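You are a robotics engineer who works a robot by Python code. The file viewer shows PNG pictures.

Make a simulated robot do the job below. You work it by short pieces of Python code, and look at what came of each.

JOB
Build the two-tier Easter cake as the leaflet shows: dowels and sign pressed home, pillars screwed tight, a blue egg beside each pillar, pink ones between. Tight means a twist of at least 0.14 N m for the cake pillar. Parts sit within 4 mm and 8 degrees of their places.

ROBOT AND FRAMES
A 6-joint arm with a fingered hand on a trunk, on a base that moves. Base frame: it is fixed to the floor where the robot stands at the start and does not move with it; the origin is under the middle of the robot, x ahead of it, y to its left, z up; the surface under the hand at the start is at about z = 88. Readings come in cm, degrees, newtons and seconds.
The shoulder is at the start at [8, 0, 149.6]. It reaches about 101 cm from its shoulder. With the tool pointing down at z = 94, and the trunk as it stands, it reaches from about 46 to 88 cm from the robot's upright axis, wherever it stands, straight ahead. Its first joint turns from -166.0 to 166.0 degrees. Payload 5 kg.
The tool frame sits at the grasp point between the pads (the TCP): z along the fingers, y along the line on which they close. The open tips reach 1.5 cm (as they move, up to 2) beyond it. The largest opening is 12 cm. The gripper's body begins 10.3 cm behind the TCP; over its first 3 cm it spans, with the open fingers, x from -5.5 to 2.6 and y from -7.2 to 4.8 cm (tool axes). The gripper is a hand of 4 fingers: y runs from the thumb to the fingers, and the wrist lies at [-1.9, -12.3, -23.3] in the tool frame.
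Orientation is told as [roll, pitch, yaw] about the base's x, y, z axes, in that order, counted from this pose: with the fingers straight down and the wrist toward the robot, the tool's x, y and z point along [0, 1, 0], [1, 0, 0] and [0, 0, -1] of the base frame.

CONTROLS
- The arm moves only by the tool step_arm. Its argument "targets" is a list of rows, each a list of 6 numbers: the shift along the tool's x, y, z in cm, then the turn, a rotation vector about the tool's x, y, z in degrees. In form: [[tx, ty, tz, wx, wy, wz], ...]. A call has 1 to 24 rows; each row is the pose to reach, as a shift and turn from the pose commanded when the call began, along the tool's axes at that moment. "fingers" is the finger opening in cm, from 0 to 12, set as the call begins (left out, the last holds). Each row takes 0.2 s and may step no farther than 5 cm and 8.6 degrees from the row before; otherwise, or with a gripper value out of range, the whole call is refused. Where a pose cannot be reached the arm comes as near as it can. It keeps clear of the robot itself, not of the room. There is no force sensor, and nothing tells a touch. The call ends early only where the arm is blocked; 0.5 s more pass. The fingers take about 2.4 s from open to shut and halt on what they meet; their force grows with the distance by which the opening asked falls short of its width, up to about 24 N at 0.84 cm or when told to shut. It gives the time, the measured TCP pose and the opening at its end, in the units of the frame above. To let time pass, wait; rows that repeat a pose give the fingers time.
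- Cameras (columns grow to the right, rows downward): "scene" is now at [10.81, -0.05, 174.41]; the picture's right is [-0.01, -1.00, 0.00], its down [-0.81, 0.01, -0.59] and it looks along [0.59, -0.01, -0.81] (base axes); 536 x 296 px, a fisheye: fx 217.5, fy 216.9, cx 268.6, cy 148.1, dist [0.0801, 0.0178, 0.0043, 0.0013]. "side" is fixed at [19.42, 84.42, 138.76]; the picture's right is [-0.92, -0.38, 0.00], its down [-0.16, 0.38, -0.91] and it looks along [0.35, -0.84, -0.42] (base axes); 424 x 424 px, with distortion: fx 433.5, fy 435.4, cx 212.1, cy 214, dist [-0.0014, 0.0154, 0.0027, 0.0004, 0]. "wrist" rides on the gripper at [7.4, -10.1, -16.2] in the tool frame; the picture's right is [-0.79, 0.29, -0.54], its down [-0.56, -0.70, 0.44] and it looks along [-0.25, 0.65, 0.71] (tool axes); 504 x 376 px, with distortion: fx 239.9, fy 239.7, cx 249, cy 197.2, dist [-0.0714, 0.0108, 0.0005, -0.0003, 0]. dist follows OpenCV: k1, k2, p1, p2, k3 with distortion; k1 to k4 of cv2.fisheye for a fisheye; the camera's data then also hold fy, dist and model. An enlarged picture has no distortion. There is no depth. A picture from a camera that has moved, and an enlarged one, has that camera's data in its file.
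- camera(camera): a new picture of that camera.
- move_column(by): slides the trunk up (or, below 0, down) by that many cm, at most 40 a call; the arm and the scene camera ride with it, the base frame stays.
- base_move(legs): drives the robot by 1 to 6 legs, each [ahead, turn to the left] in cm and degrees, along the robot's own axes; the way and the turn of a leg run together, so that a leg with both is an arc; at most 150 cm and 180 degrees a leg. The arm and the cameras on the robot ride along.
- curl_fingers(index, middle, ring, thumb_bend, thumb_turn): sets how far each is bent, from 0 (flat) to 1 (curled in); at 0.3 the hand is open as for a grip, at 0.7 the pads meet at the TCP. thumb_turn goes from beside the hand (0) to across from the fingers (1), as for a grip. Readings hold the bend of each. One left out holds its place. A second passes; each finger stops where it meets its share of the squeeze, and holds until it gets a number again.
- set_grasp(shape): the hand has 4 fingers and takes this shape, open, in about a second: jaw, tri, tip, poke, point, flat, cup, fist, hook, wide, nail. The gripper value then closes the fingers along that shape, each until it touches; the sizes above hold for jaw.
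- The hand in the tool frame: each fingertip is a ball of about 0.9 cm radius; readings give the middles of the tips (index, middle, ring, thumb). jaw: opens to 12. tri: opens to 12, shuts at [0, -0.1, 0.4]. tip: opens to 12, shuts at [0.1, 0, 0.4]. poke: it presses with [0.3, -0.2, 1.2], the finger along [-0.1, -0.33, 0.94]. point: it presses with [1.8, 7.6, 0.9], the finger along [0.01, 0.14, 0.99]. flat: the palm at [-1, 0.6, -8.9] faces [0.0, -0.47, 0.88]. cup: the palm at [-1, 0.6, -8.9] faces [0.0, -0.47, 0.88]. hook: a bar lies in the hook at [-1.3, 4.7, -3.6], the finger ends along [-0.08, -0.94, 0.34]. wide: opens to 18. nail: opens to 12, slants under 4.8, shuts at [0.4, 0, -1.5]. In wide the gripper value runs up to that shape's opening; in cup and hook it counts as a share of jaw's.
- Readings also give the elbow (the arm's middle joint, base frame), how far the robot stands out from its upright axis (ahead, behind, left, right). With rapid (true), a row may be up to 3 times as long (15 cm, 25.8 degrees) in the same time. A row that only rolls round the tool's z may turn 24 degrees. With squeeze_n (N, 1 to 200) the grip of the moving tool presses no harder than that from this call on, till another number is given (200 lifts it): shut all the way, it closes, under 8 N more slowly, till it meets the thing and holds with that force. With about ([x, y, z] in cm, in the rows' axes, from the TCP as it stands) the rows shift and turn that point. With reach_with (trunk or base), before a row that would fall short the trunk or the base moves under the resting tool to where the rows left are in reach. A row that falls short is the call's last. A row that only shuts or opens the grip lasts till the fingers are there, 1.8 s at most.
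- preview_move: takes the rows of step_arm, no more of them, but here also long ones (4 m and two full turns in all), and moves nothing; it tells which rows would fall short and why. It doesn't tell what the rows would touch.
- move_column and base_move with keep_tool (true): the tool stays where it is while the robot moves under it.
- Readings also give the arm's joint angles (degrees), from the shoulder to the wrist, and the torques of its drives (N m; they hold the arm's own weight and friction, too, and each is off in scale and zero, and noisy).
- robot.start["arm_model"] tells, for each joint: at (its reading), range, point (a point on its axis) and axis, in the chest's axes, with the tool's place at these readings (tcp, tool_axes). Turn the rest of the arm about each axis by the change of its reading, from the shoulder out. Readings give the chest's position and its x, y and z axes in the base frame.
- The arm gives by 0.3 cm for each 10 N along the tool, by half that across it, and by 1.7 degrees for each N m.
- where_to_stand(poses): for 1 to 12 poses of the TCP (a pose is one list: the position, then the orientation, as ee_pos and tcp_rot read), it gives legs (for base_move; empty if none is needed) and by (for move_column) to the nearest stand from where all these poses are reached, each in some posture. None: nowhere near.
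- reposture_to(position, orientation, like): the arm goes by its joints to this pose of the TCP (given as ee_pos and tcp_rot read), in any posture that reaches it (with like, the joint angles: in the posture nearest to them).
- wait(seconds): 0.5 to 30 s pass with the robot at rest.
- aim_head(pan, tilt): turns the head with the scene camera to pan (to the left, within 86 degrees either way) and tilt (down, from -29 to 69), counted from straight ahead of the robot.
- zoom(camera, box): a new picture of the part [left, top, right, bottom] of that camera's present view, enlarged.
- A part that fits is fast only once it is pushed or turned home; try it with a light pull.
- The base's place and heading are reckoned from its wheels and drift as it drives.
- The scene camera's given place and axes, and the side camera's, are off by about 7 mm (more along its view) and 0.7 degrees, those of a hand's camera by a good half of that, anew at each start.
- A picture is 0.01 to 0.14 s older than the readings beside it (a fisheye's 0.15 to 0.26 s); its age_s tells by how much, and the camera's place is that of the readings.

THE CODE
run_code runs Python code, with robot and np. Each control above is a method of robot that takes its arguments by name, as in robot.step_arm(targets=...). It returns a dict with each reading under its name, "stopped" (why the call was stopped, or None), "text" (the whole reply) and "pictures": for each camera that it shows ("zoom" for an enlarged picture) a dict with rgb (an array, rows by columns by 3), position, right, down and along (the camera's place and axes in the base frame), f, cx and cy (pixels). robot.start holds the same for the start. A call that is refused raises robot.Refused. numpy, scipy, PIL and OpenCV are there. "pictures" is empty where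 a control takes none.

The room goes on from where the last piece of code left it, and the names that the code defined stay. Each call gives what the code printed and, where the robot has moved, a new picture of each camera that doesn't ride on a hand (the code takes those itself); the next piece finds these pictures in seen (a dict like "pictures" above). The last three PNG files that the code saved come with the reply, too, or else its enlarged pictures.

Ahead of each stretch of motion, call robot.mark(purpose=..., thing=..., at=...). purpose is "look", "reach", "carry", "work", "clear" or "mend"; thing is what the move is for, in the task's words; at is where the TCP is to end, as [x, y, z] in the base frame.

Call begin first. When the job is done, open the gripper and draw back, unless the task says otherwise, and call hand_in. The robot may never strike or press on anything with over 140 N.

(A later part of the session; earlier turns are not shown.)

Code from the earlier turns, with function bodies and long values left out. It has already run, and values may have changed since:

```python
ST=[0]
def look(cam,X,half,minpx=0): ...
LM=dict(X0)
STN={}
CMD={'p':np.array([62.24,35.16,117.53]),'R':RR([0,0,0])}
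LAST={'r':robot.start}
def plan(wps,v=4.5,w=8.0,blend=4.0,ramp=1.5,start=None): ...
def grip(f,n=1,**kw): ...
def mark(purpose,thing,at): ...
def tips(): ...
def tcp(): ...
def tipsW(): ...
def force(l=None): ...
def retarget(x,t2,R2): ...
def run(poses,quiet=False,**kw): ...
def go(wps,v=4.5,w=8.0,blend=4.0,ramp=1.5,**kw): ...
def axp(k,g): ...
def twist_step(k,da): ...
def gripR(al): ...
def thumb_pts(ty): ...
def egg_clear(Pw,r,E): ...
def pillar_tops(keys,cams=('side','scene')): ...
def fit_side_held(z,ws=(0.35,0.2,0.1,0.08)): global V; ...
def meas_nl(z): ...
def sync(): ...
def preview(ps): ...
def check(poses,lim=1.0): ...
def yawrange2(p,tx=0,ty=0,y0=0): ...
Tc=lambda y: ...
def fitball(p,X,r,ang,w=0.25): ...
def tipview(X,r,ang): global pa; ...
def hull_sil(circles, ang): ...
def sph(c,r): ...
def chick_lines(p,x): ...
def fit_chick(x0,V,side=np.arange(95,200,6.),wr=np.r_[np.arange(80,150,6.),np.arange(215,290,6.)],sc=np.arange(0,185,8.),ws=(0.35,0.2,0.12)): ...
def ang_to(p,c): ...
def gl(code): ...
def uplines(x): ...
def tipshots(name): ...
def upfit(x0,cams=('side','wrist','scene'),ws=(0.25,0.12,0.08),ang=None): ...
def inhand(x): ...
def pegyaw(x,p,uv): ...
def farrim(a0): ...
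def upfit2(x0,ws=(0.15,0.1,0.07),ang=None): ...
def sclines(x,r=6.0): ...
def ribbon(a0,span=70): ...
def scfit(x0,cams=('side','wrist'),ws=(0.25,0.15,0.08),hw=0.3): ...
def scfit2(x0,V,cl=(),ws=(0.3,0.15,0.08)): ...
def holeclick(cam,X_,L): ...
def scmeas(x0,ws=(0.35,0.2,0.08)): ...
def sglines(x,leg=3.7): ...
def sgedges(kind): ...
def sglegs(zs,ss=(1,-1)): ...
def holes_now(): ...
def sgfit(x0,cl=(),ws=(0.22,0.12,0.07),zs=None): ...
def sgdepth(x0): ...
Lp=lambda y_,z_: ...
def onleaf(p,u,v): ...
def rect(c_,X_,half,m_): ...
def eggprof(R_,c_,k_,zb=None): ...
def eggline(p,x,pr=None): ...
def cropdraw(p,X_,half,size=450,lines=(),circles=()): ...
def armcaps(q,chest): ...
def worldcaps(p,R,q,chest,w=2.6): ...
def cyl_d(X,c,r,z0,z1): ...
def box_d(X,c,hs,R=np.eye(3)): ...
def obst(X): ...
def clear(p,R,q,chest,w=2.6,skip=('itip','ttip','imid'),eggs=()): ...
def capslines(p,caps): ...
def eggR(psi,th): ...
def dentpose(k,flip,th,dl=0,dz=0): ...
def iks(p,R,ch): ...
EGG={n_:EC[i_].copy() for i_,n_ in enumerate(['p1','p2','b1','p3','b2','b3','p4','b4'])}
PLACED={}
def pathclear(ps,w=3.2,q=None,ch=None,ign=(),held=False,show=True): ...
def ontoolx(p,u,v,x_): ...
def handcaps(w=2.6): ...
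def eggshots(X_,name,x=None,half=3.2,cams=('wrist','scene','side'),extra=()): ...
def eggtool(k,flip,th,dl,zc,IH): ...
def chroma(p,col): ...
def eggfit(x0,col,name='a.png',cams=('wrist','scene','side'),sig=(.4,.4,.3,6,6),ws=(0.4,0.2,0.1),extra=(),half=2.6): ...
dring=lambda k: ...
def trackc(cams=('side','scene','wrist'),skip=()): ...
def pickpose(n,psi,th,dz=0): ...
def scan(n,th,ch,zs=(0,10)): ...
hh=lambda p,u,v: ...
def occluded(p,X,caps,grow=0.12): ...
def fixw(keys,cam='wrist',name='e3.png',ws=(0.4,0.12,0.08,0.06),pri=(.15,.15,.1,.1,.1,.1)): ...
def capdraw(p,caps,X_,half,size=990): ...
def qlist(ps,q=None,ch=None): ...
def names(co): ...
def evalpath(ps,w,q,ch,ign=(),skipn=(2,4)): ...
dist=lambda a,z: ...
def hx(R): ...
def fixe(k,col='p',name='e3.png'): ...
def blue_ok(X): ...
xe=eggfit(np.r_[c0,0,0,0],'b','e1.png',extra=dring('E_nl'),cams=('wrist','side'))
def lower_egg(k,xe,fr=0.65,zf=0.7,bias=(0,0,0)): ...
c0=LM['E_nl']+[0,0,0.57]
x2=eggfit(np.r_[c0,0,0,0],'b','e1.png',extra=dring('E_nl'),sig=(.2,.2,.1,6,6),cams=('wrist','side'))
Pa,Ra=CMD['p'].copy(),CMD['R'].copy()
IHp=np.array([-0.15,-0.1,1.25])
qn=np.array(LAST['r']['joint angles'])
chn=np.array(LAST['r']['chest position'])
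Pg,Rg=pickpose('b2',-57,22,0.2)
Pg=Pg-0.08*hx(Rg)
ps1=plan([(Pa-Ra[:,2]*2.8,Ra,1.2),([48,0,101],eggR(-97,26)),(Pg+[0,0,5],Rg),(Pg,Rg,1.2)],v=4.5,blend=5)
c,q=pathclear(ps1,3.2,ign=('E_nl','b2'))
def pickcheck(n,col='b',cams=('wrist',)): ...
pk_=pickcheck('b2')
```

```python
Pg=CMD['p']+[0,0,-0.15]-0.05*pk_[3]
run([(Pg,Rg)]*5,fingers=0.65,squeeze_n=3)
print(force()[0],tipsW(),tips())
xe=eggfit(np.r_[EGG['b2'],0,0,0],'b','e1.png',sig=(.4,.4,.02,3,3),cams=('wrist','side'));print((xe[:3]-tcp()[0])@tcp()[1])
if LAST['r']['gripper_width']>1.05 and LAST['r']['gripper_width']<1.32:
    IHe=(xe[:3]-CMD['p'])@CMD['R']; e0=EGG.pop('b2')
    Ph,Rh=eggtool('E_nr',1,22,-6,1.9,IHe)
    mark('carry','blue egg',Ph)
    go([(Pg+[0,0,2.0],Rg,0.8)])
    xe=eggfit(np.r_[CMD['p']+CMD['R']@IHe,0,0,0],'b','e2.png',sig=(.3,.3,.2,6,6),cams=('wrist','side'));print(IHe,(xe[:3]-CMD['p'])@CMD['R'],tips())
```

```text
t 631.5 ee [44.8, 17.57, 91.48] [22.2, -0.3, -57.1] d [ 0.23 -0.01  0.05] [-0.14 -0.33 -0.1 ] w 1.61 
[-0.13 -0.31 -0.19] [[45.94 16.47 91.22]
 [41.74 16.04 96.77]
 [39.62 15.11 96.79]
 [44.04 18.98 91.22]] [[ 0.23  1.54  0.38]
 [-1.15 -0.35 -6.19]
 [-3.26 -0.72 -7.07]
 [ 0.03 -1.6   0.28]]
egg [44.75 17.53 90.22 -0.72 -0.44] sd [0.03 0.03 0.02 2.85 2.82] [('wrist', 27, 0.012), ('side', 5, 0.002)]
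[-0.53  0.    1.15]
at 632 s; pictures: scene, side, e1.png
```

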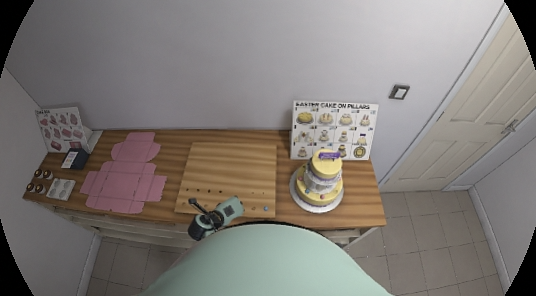

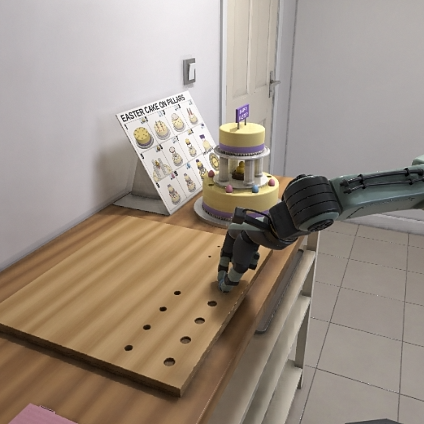

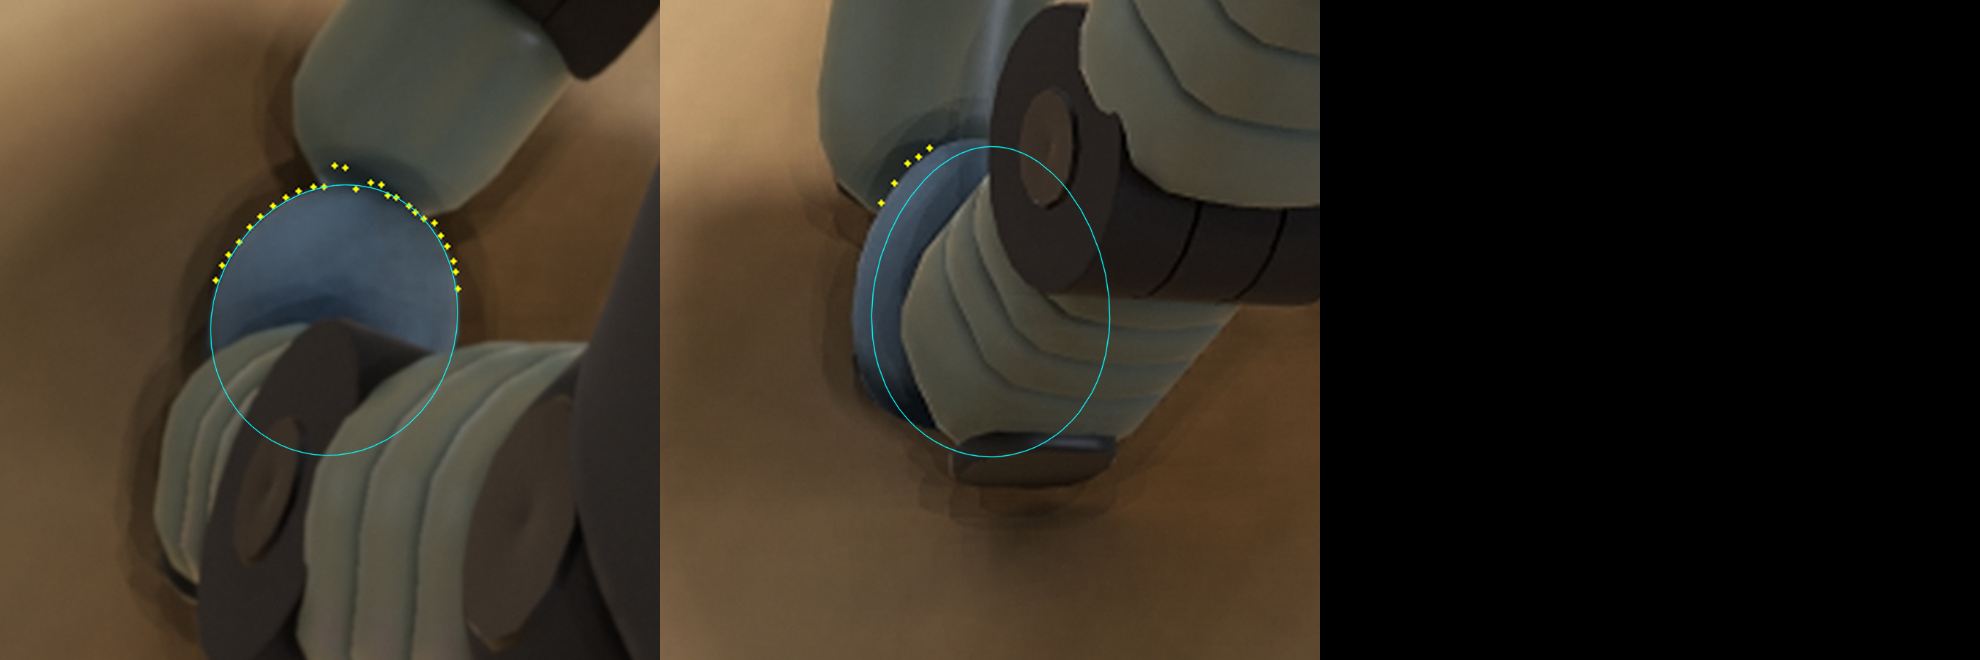

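```python
IHe=(xe[:3]+[0.03,0.05,0]-CMD['p'])@CMD['R']; e0=EGG.pop('b2')
Ph,Rh=eggtool('E_nr',1,22,-6,2.0,IHe)
mark('carry','blue egg',Ph)
go([(Pg+[0,0,2.2],Rg,0.8)])
xe=eggfit(np.r_[CMD['p']+CMD['R']@IHe,0,0,0],'b','e2.png',sig=(.3,.3,.2,6,6),cams=('wrist','side'));print(IHe,(xe[:3]-CMD['p'])@CMD['R'],tips())
ps2=plan([(Pg+[0,-0.3,5.0],Rg,2.0),([47,-2,100],eggR(-92,22)),([43.5,-17,102.5],eggR(-100,22)),([43.5,-28,102.5],eggR(-80,22)),(Ph+[-2.2,-1.2,1.5],Rh,2.0),(Ph,Rh,1.2)],v=4,blend=5)
pathclear(ps2,1.2);check(ps2);print('ok')
```

```text
t 632.8 ee [44.65, 17.43, 93.66] [22.2, -0.3, -57.1] d [ 0.08 -0.15  0.03] [-0.14 -0.33 -0.1 ] w 1.6 
egg [44.82 17.56 92.39  5.75  2.41] sd [0.02 0.03 0.03 2.85 2.39] [('wrist', 28, 0.004), ('side', 21, 0.007)]
[-0.29  0.12  1.2 ] [-0.28  0.16  1.23] [[ 0.23  1.54  0.38]
 [-1.15 -0.39 -6.25]
 [-3.25 -0.75 -7.23]
 [ 0.03 -1.6   0.28]]
rows 20 joint margin 16.5 wrist dist 26.9 clear [((2.11, 'tprox', 'uplate'), 19), ((2.29, 'tprox', 'uplate'), 18), ((2.4, 'ttip', 'cake'), 17)]
ok
at 633 s; pictures: scene, side, e2.png
```

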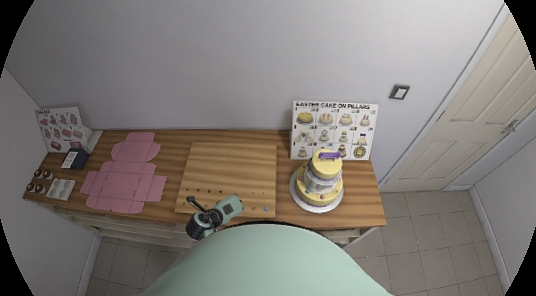

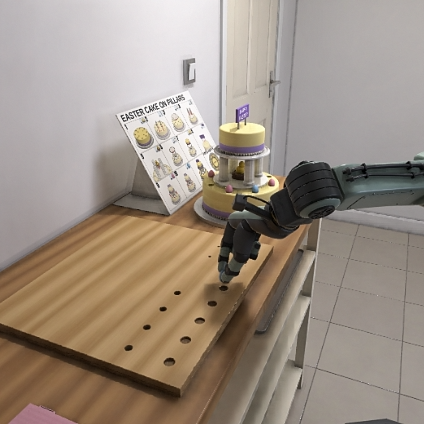

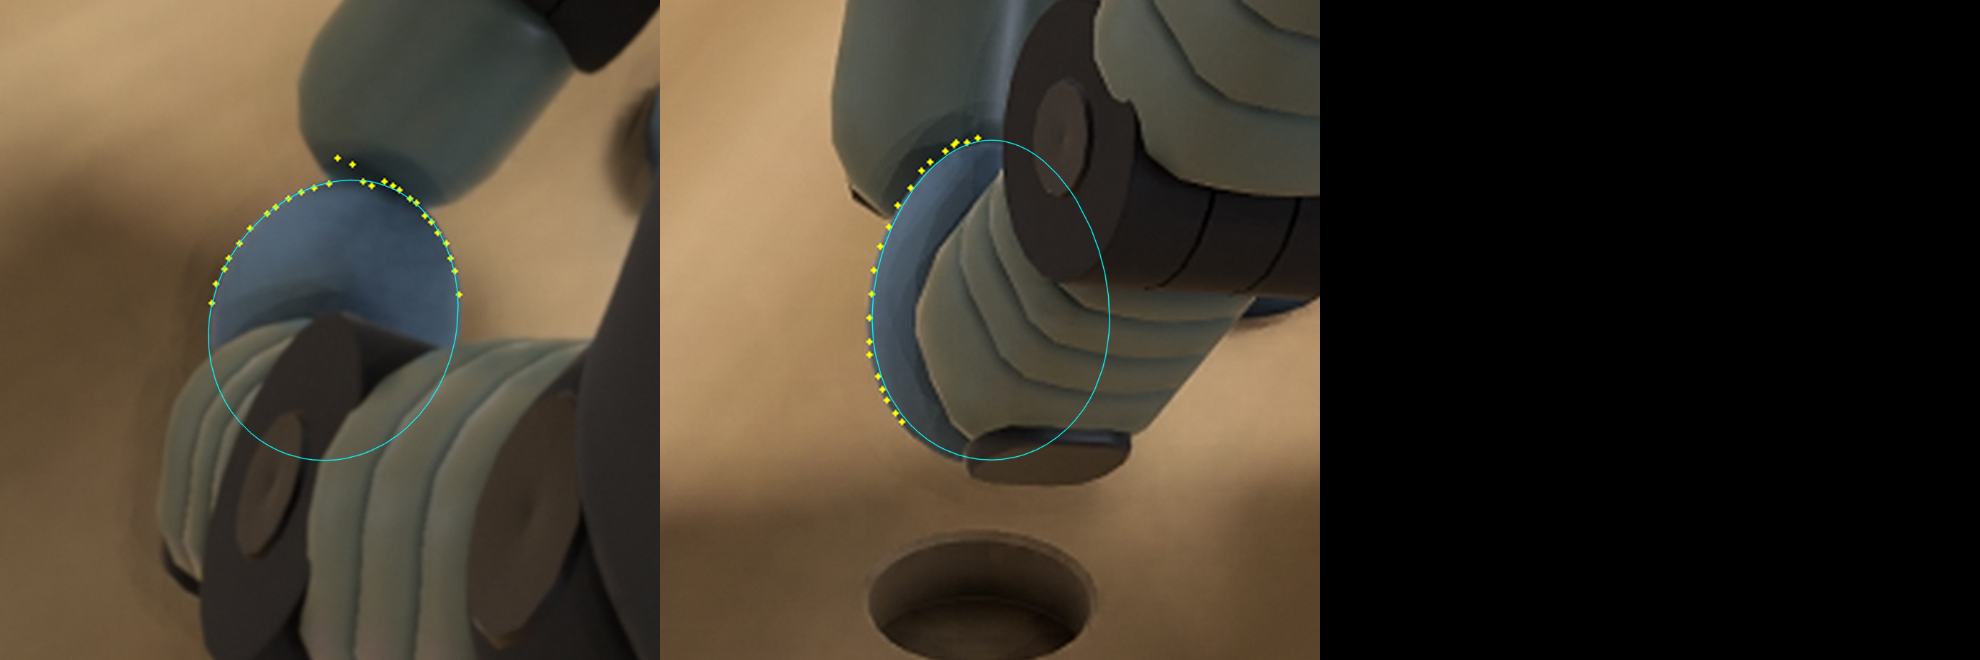

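```python
run(ps2)
print(force()[0],tips())
fixe('E_n')
xe=eggfit(np.r_[LM['E_nr']+[0,0,2.0],0,0,0],'b','e1.png',extra=dring('E_nr'));print(xe[:3]-LM['E_nr'])
```

```text
t 637.2 ee [49.27, -29.0, 99.86] [21.9, 0.0, -51.7] d [ 0.28 -0.24  0.13] [-0.06  0.08 -0.05] w 1.21 
[-0.4  -0.22 -0.42] [[ 0.16  1.52  0.5 ]
 [-1.15 -0.39 -6.25]
 [-3.25 -0.75 -7.23]
 [-0.04 -1.56  0.26]]
egg [ 46.41 -22.54  97.09  -0.01  -0.03] sd [0.   0.   0.01 0.3  0.3 ] [('wrist', 60, 0.006)]
true hand minus reading [0.29 0.05 0.04]
egg [ 49.52 -28.82  98.52  -0.73   4.68] sd [0.02 0.03 0.03 3.98 3.27] [('wrist', 21, 0.005), ('scene', 0, None), ('side', 13, 0.006)]
[ 0.31 -0.08  2.01]
at 637 s; pictures: scene, side, e3.png, e1.png
```

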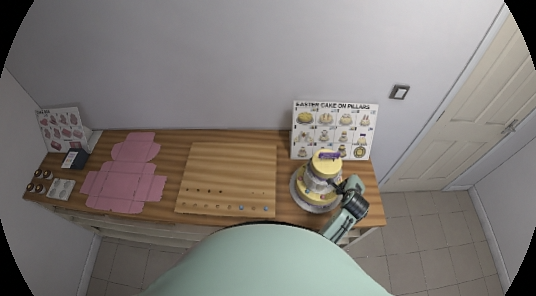

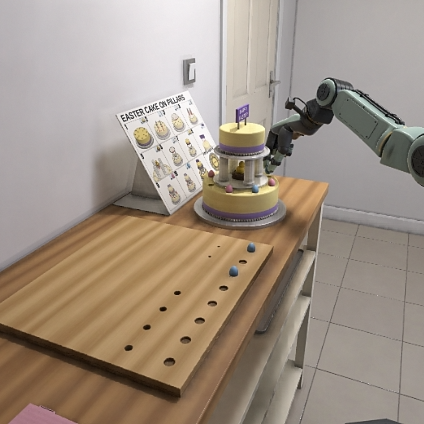

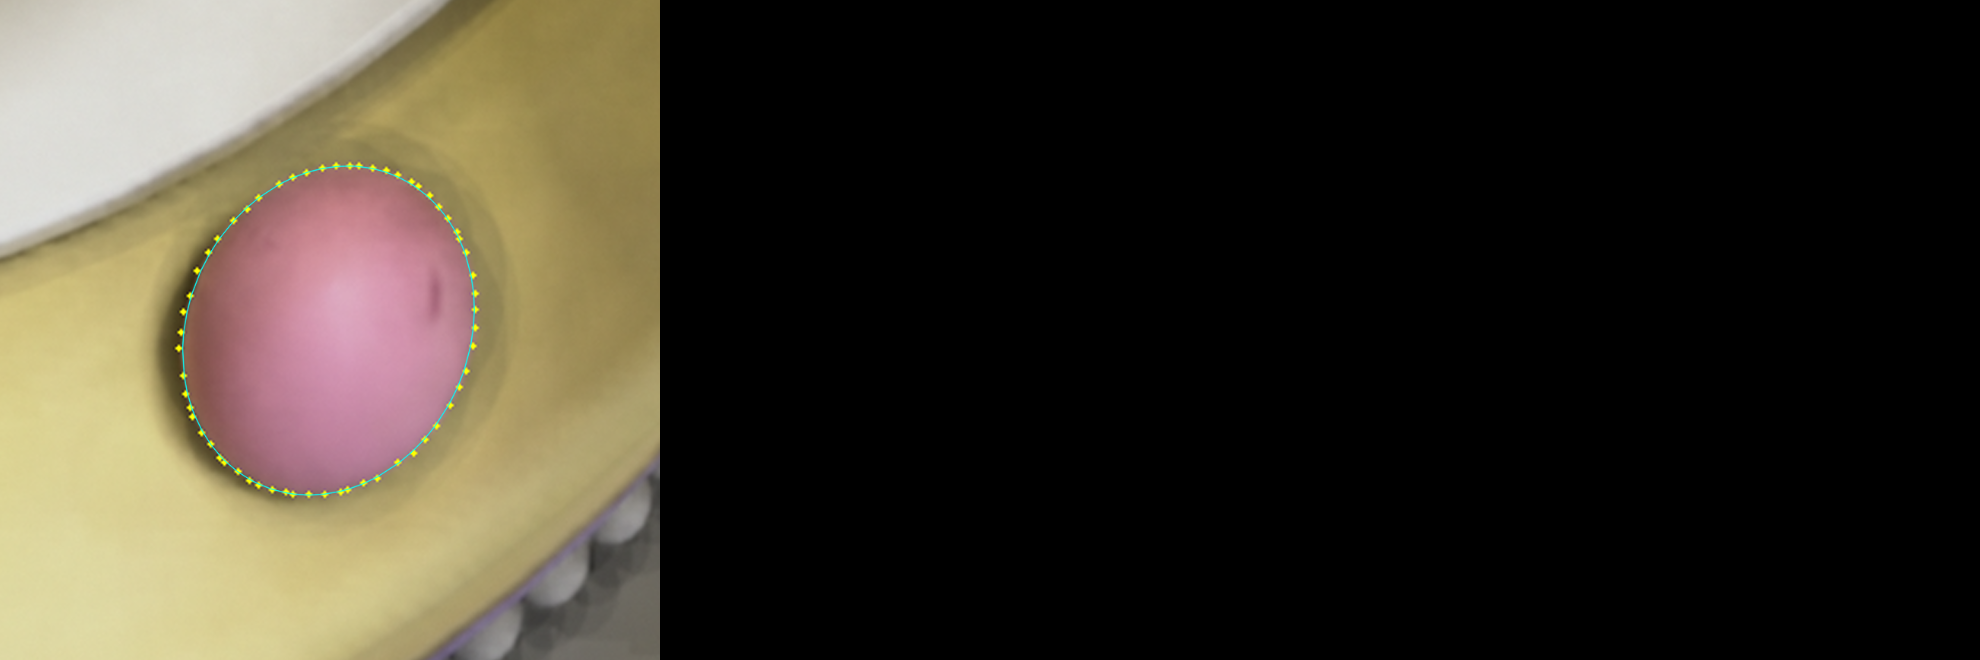

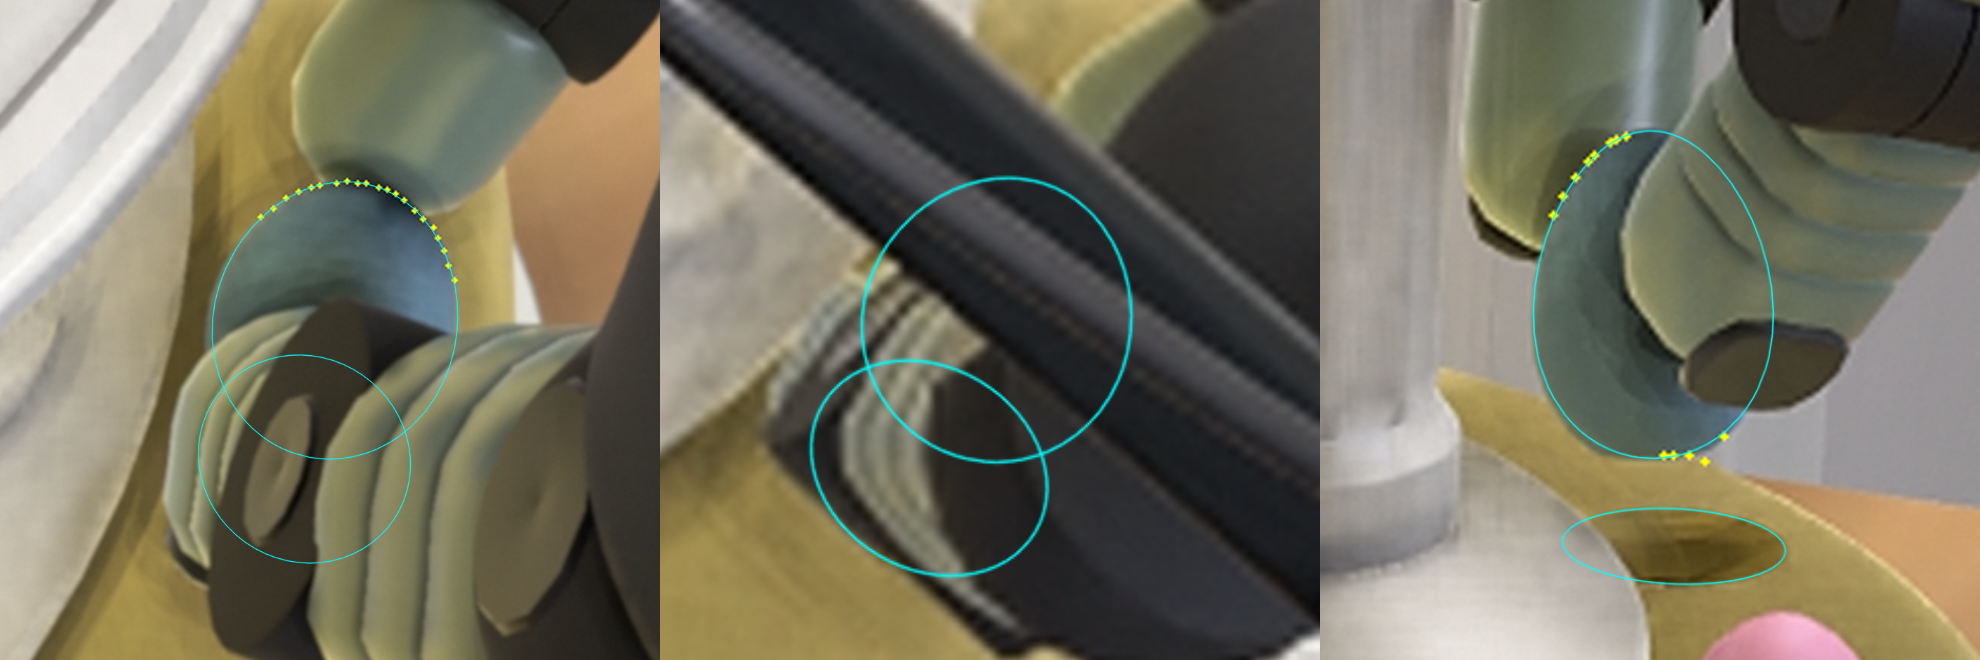

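```python
lower_egg('E_nr',xe,fr=0.6)
fixe('E_n')
c0=LM['E_nr']+[0,0,0.7]
x2=eggfit(np.r_[c0,0,0,0],'b','e1.png',extra=dring('E_nr'),sig=(.2,.2,.1,4,4),cams=('wrist','side'));print(x2[:3]-LM['E_nr'])
```

```text
rows 2 joint margin 38.9 wrist dist 35.0 clear [((2.04, 'tprox', 'cake'), 1), ((2.61, 'iprox', 'uplate'), 0)]
t 638.7 ee [48.84, -28.76, 98.6] [24.7, -1.5, -51.7] d [ 0.21 -0.06  0.2 ] [ 0.06 -0.24 -0.01] w 1.22 
[-0.47 -0.94  1.06]
egg [ 46.64 -22.36  97.09   0.01  -0.04] sd [0.   0.   0.01 0.3  0.31] [('wrist', 60, 0.004)]
true hand minus reading [ 0.06 -0.12  0.02]
egg [ 49.23 -28.71  97.3    0.11  -0.02] sd [0.02 0.02 0.04 2.64 2.78] [('wrist', 28, 0.005), ('side', 10, 0.003)]
[0.02 0.03 0.79]
at 639 s; pictures: scene, side, e3.png, e1.png
```

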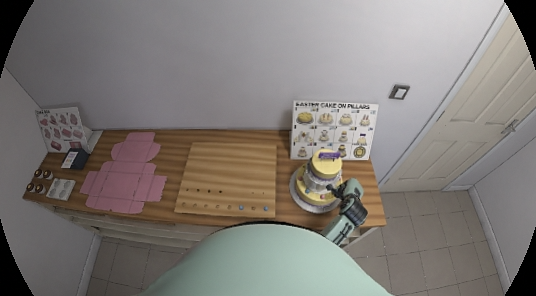

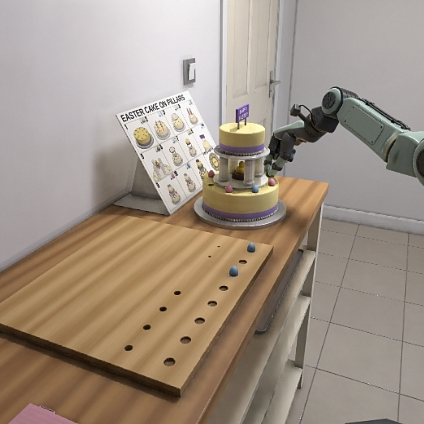

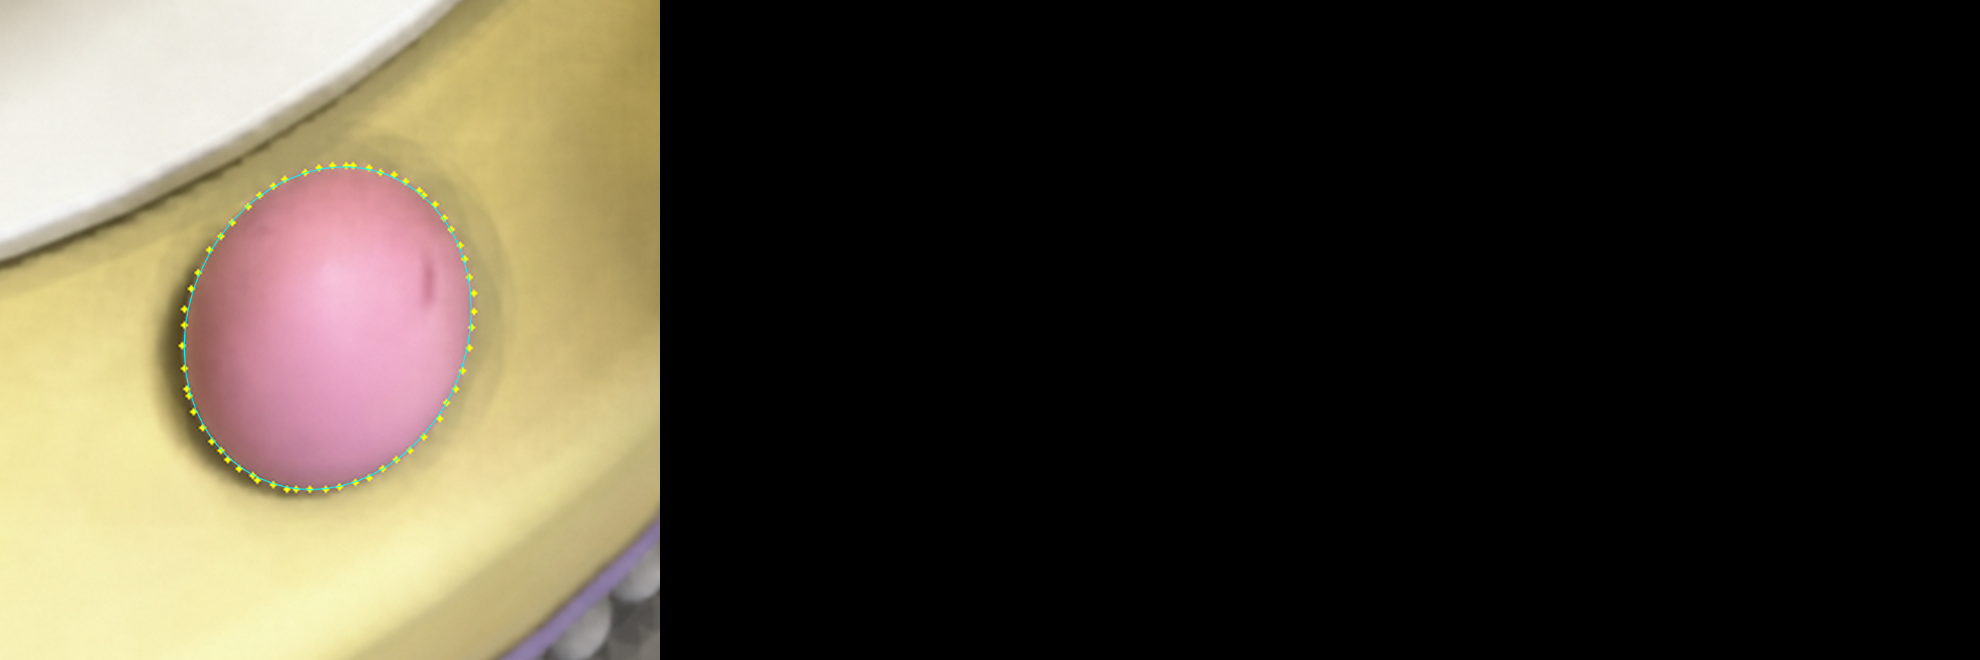

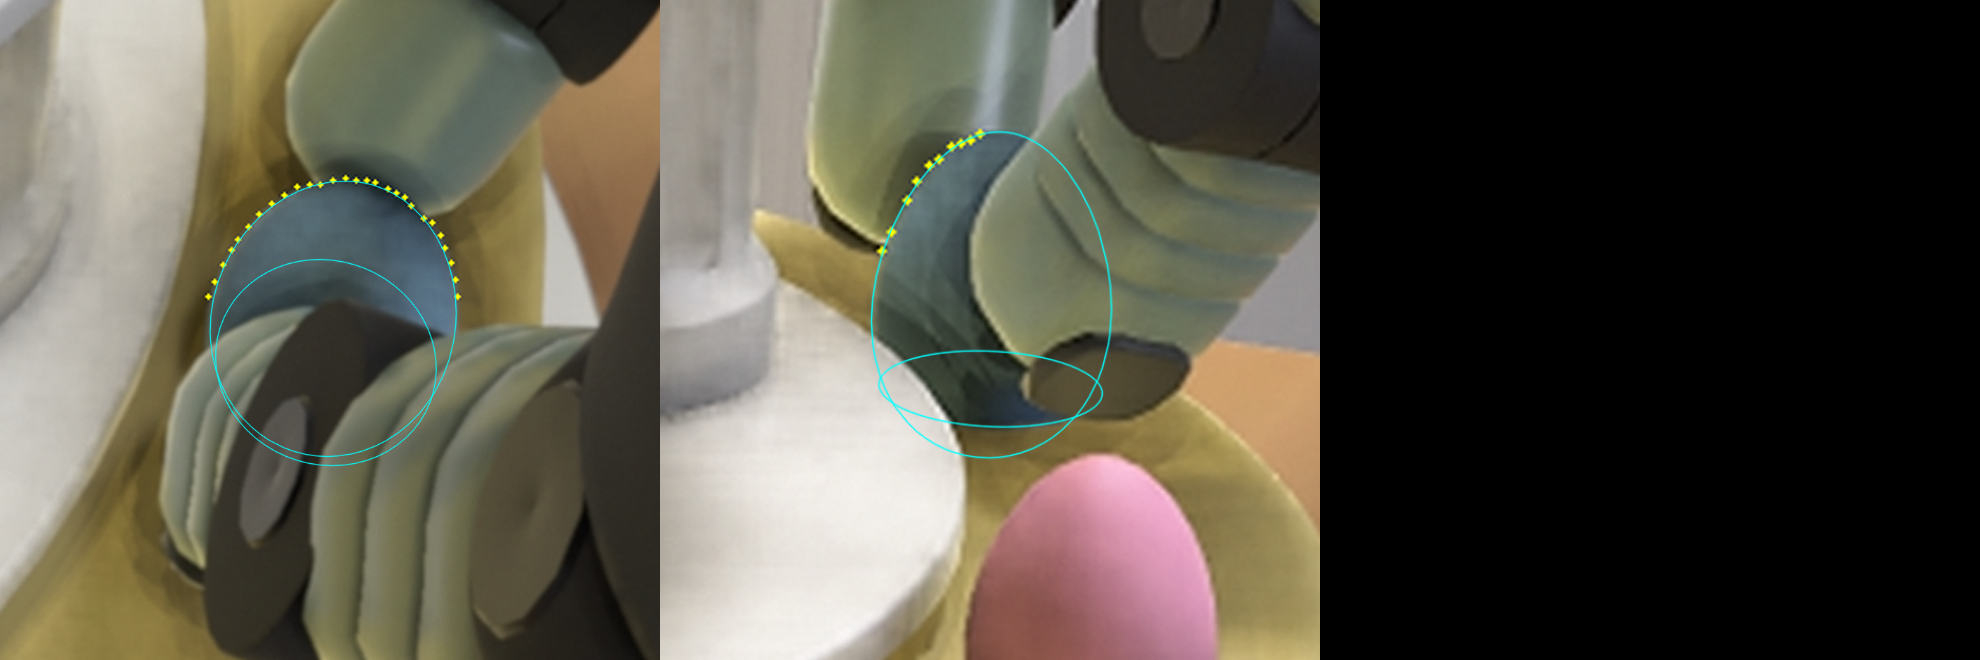

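```python
mark('clear','blue egg',CMD['p'])
grip(2.8)
fixe('E_n')
c0=LM['E_nr']+[0,0,0.57]
x2=eggfit(np.r_[c0,0,0,0],'b','e1.png',extra=dring('E_nr'),sig=(.2,.2,.1,6,6),cams=('wrist','side'));print(x2[:3]-LM['E_nr'])
PLACED['E_nr']=c0
Pa,Ra=CMD['p'].copy(),CMD['R'].copy();qn=np.array(LAST['r']['joint angles']);chn=np.array(LAST['r']['chest position'])
IHm=np.array([0.6,0,1.05])
for n,pp in (('b4',-12),('b3',0)):
  Pg,Rg=pickpose(n,pp,-43,0.05)
  print(n,clear(Pg,Rg,iks(Pg,Rg,chn),chn,3.2,eggs=[v for k,v in EGG.items() if k!=n]))
  for mid in [[([42,-27,103],eggR(-50,10)),([40.5,-15,103],eggR(-45,-20))],
              [([42,-28,103],eggR(-30,15)),([40,-17,103],eggR(-35,-18))],
              [([43,-27,103],eggR(-70,18)),([42,-15,103],eggR(-65,-8))],
              [([42,-28,103],eggR(-65,12)),([41,-17,103],eggR(-60,-12))]]:
    ps1=plan([(Pa-Ra[:,2]*2.8,Ra,1.2)]+mid+[(Pg+[0,0,5],Rg),(Pg,Rg,1.2)],v=4.5,blend=5)
    print(evalpath(ps1,3.2,qn,chn,(n,),(3,5)))
  Ph,Rh=eggtool('E_fl',-1,43,12,1.9,IHm)
  ps2=plan([(Pg+[0,0,4.0],Rg,1.0),([56,-3,101],eggR(-22,-43)),(Ph+[2.0,3.0,1.5],Rh,2.0),(Ph,Rh,1.2)],v=4,blend=5,start=(Pg,Rg))
  print('carry',evalpath(ps2,1.2,iks(Pg,Rg,chn),chn,(n,),(5,3)),clear(Ph,Rh,iks(Ph,Rh,chn),chn,1.2,eggs=list(PLACED.values())))
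```

```text
t 640.2 ee [48.84, -28.71, 98.55] [24.8, -1.6, -51.5] d [ 0.21 -0.01  0.15] [ 0.05 -0.38  0.19] w 2.78 
egg [ 46.65 -22.32  97.09   0.    -0.05] sd [0.   0.   0.01 0.3  0.31] [('wrist', 60, 0.004)]
true hand minus reading [ 0.05 -0.16  0.02]
egg [ 49.16 -28.81  97.13   7.4    0.73] sd [0.01 0.02 0.02 2.02 1.64] [('wrist', 37, 0.002), ('side', 17, 0.001)]
[-0.05 -0.06  0.62]
b4 (1.72, 'tprox', 'tray')
(18, np.float64(19.0), np.float64(27.4), (1.9, 'iprox', 'uplate'))
(18, np.float64(17.5), np.float64(25.5), (1.85, 'iprox', 'uplate'))
(20, np.float64(18.0), np.float64(28.3), (2.16, 'iprox', 'uplate'))
(19, np.float64(20.0), np.float64(28.9), (2.24, 'iprox', 'uplate'))
carry (18, np.float64(23.3), np.float64(33.2), (2.59, 'ttip', 'cake')) (0.84, 'rdist', 'uplate')
b3 (1.72, 'tprox', 'tray')
(19, np.float64(19.0), np.float64(27.4), (1.92, 'iprox', 'uplate'))
(20, np.float64(17.3), np.float64(25.1), (1.89, 'iprox', 'uplate'))
(21, np.float64(17.1), np.float64(28.3), (2.17, 'iprox', 'uplate'))
(20, np.float64(18.7), np.float64(28.9), (2.44, 'iprox', 'uplate'))
carry (19, np.float64(22.3), np.float64(36.6), (2.63, 'ttip', 'cake')) (0.84, 'rdist', 'uplate')
at 640 s; pictures: scene, side, e3.png, e1.png
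```

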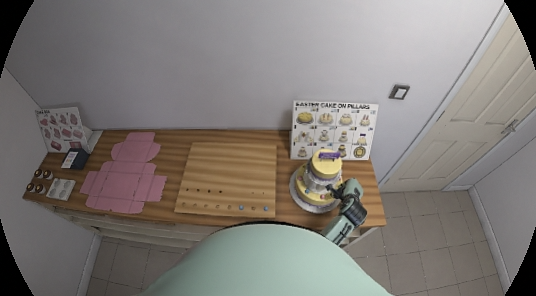

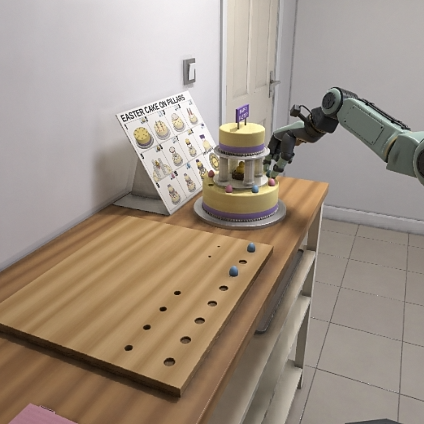

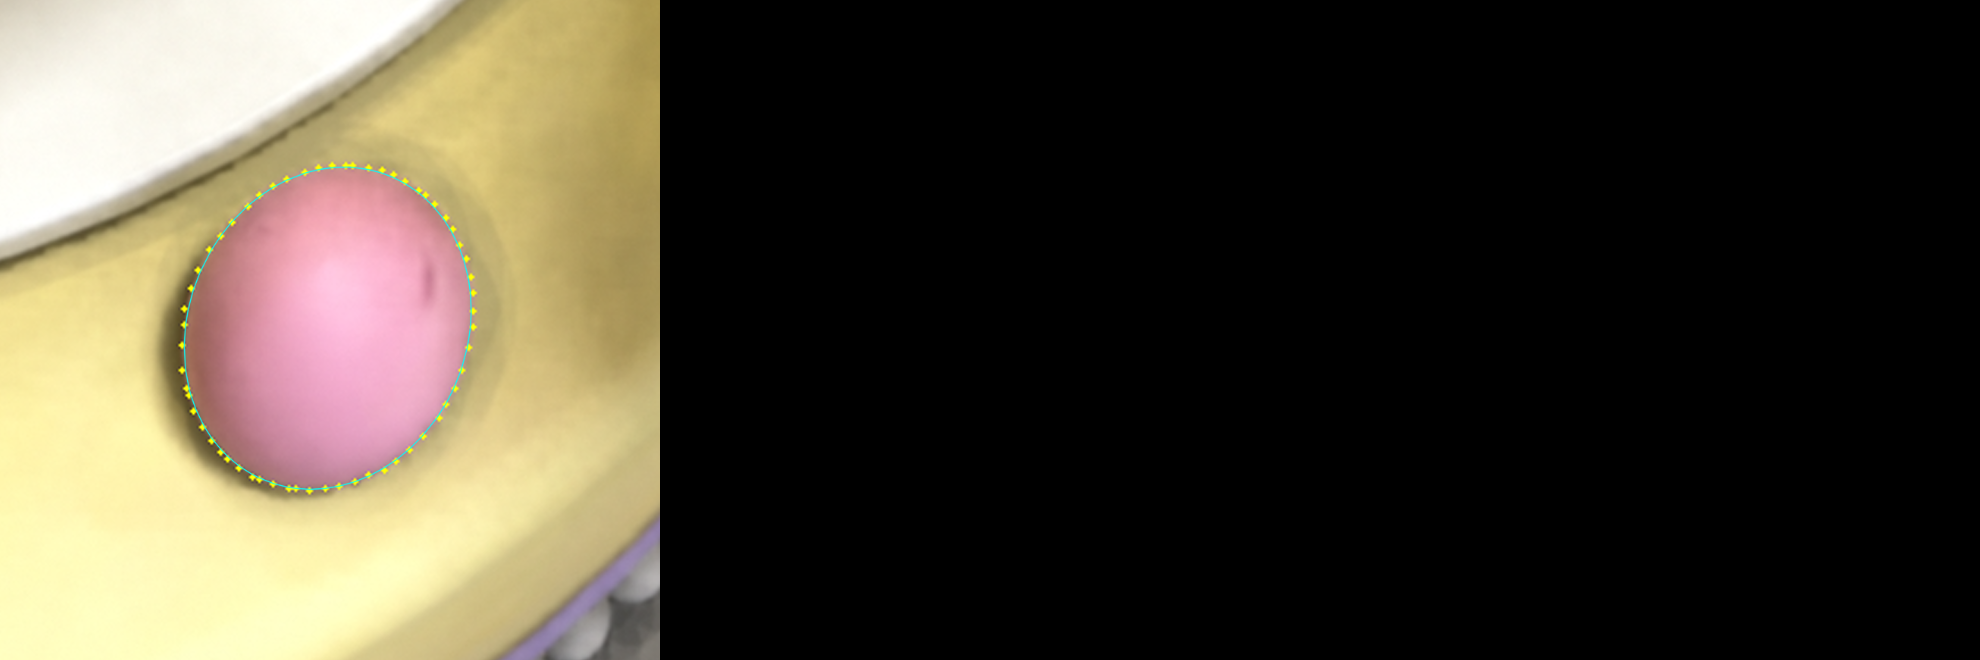

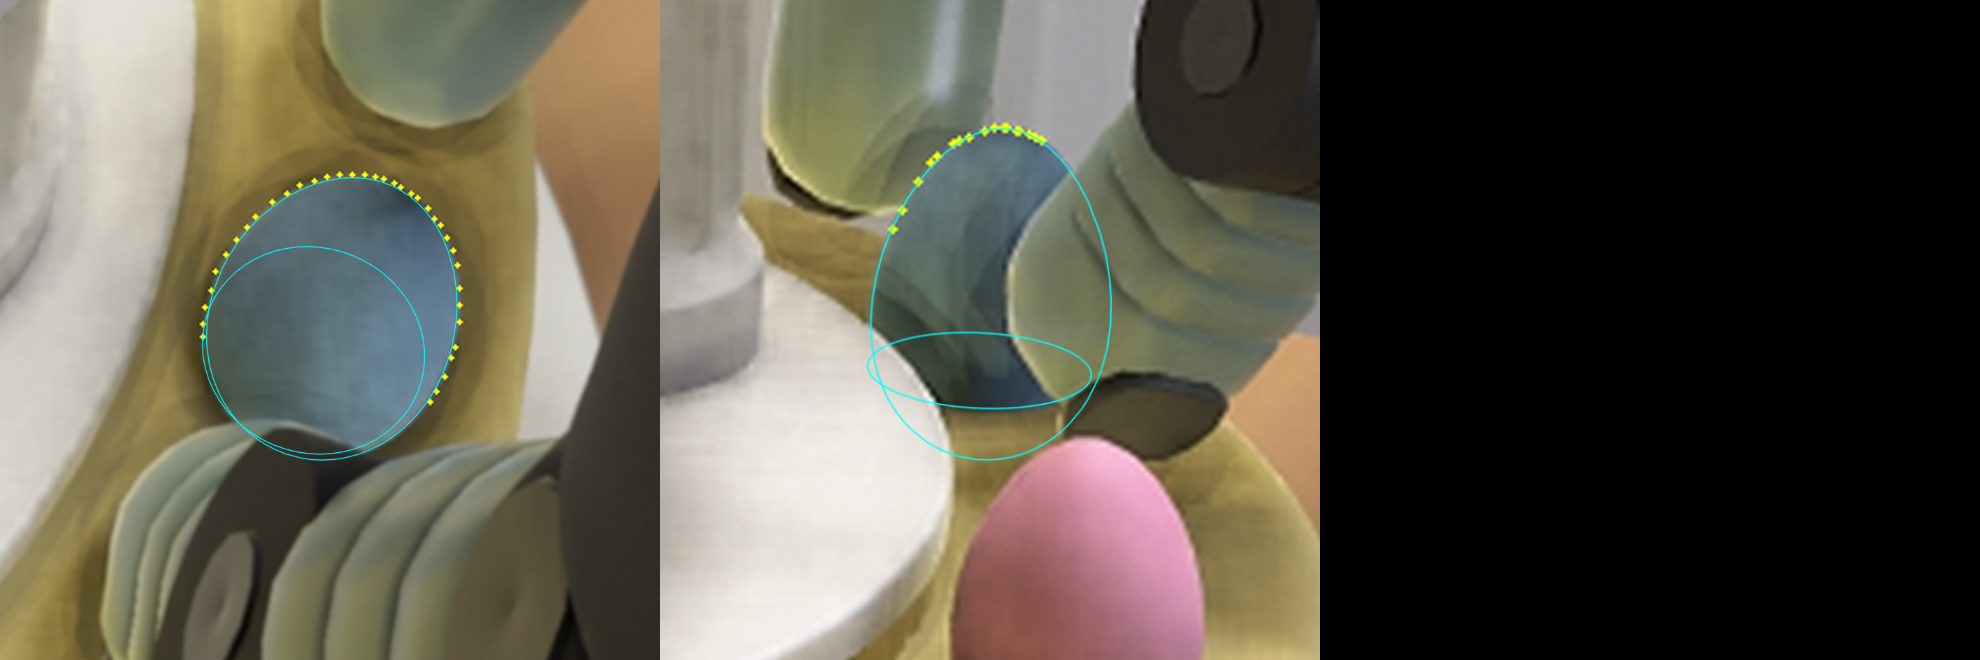

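```python
Pg,Rg=pickpose('b4',-12,-43,0.1)
ps1=plan([(Pa-Ra[:,2]*2.8+[-0.3,-0.3,0],Ra,1.2),([41.5,-28,103],eggR(-65,12)),([40.5,-17,103],eggR(-60,-12)),(Pg+[0,0,5],Rg),(Pg,Rg,1.2)],v=4.5,blend=5)
c,q=pathclear(ps1,3.2,ign=('E_nr','b4'));check(ps1);assert c>1
mark('reach','blue egg',Pg)
run(ps1,fingers=3.2)
print(force()[0],tipsW())
pk_=pickcheck('b4')
eggshots(EGG['b4'],'e0.png')
def fixscene(keys):
    # register the head camera on seated eggs
    STN[('scene',ST[0])]=np.zeros(6);ds=[]
    for k in keys:
        x_=eggfit(np.r_[PLACED[k],0,0,0],'b' if len(k)==4 else 'p','e4.png',sig=(.4,.4,.01,.3,.3),cams=('scene',));ds.append(PLACED[k]-x_[:3])
    p=look('scene',PLACED[keys[0]],3,14);Rc=np.stack([p['right0'],p['down0'],p['along0']],1);d=np.mean(ds,0)
    STN[('scene',ST[0])]=np.r_[Rc.T@d,0,0,0];print('scene offsets',np.round(ds,2))
fixscene(['E_n','E_nl'])
x2=eggfit(np.r_[PLACED['E_nr'],0,0,0],'b','e2.png',extra=dring('E_nr'),sig=(.1,.1,.05,8,8),cams=('scene','side'));print(x2[:3]-LM['E_nr'])
import os;os.remove('e4.png')
```

```text
rows 19 joint margin 20.0 wrist dist 28.5 clear [((1.77, 'tprox', 'tray'), 18), ((1.88, 'ttip', 'tray'), 16), ((2.12, 'ttip', 'egg'), 0)]
t 644.4 ee [44.61, 1.72, 91.37] [-43.1, -0.2, -11.9] d [ 0.16 -0.15 -0.13] [-0.14 -0.17  0.1 ] w 3.44 
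[ 0.14  0.01 -0.07] [[47.04  1.   91.01]
 [44.84  4.63 96.18]
 [44.24  4.07 98.46]
 [42.05  1.96 91.2 ]]
egg [44.34  0.97 90.22  0.05  0.01] sd [0.02 0.06 0.02 0.5  0.48] [('wrist', 30, 0.007)]
egg minus pinch: along x -0.58 along y -0.07 pinch height 90.95
egg [ 46.7  -22.47  97.09   0.    -0.03] sd [0.01 0.01 0.01 0.3  0.3 ] [('scene', 60, 0.009)]
egg [ 49.35 -16.26  97.09   0.13  -0.04] sd [0.01 0.01 0.01 0.39 0.3 ] [('scene', 60, 0.014)]
scene offsets [[ 0.   -0.02  0.  ]
 [ 0.01 -0.04  0.  ]]
egg [ 49.16 -28.81  97.08   9.99  -1.86] sd [0.02 0.02 0.05 1.38 1.42] [('scene', 54, 0.008), ('side', 0, None)]
[-0.05 -0.06  0.57]
at 644 s; pictures: scene, side, e1.png, e0.png, e2.png
```

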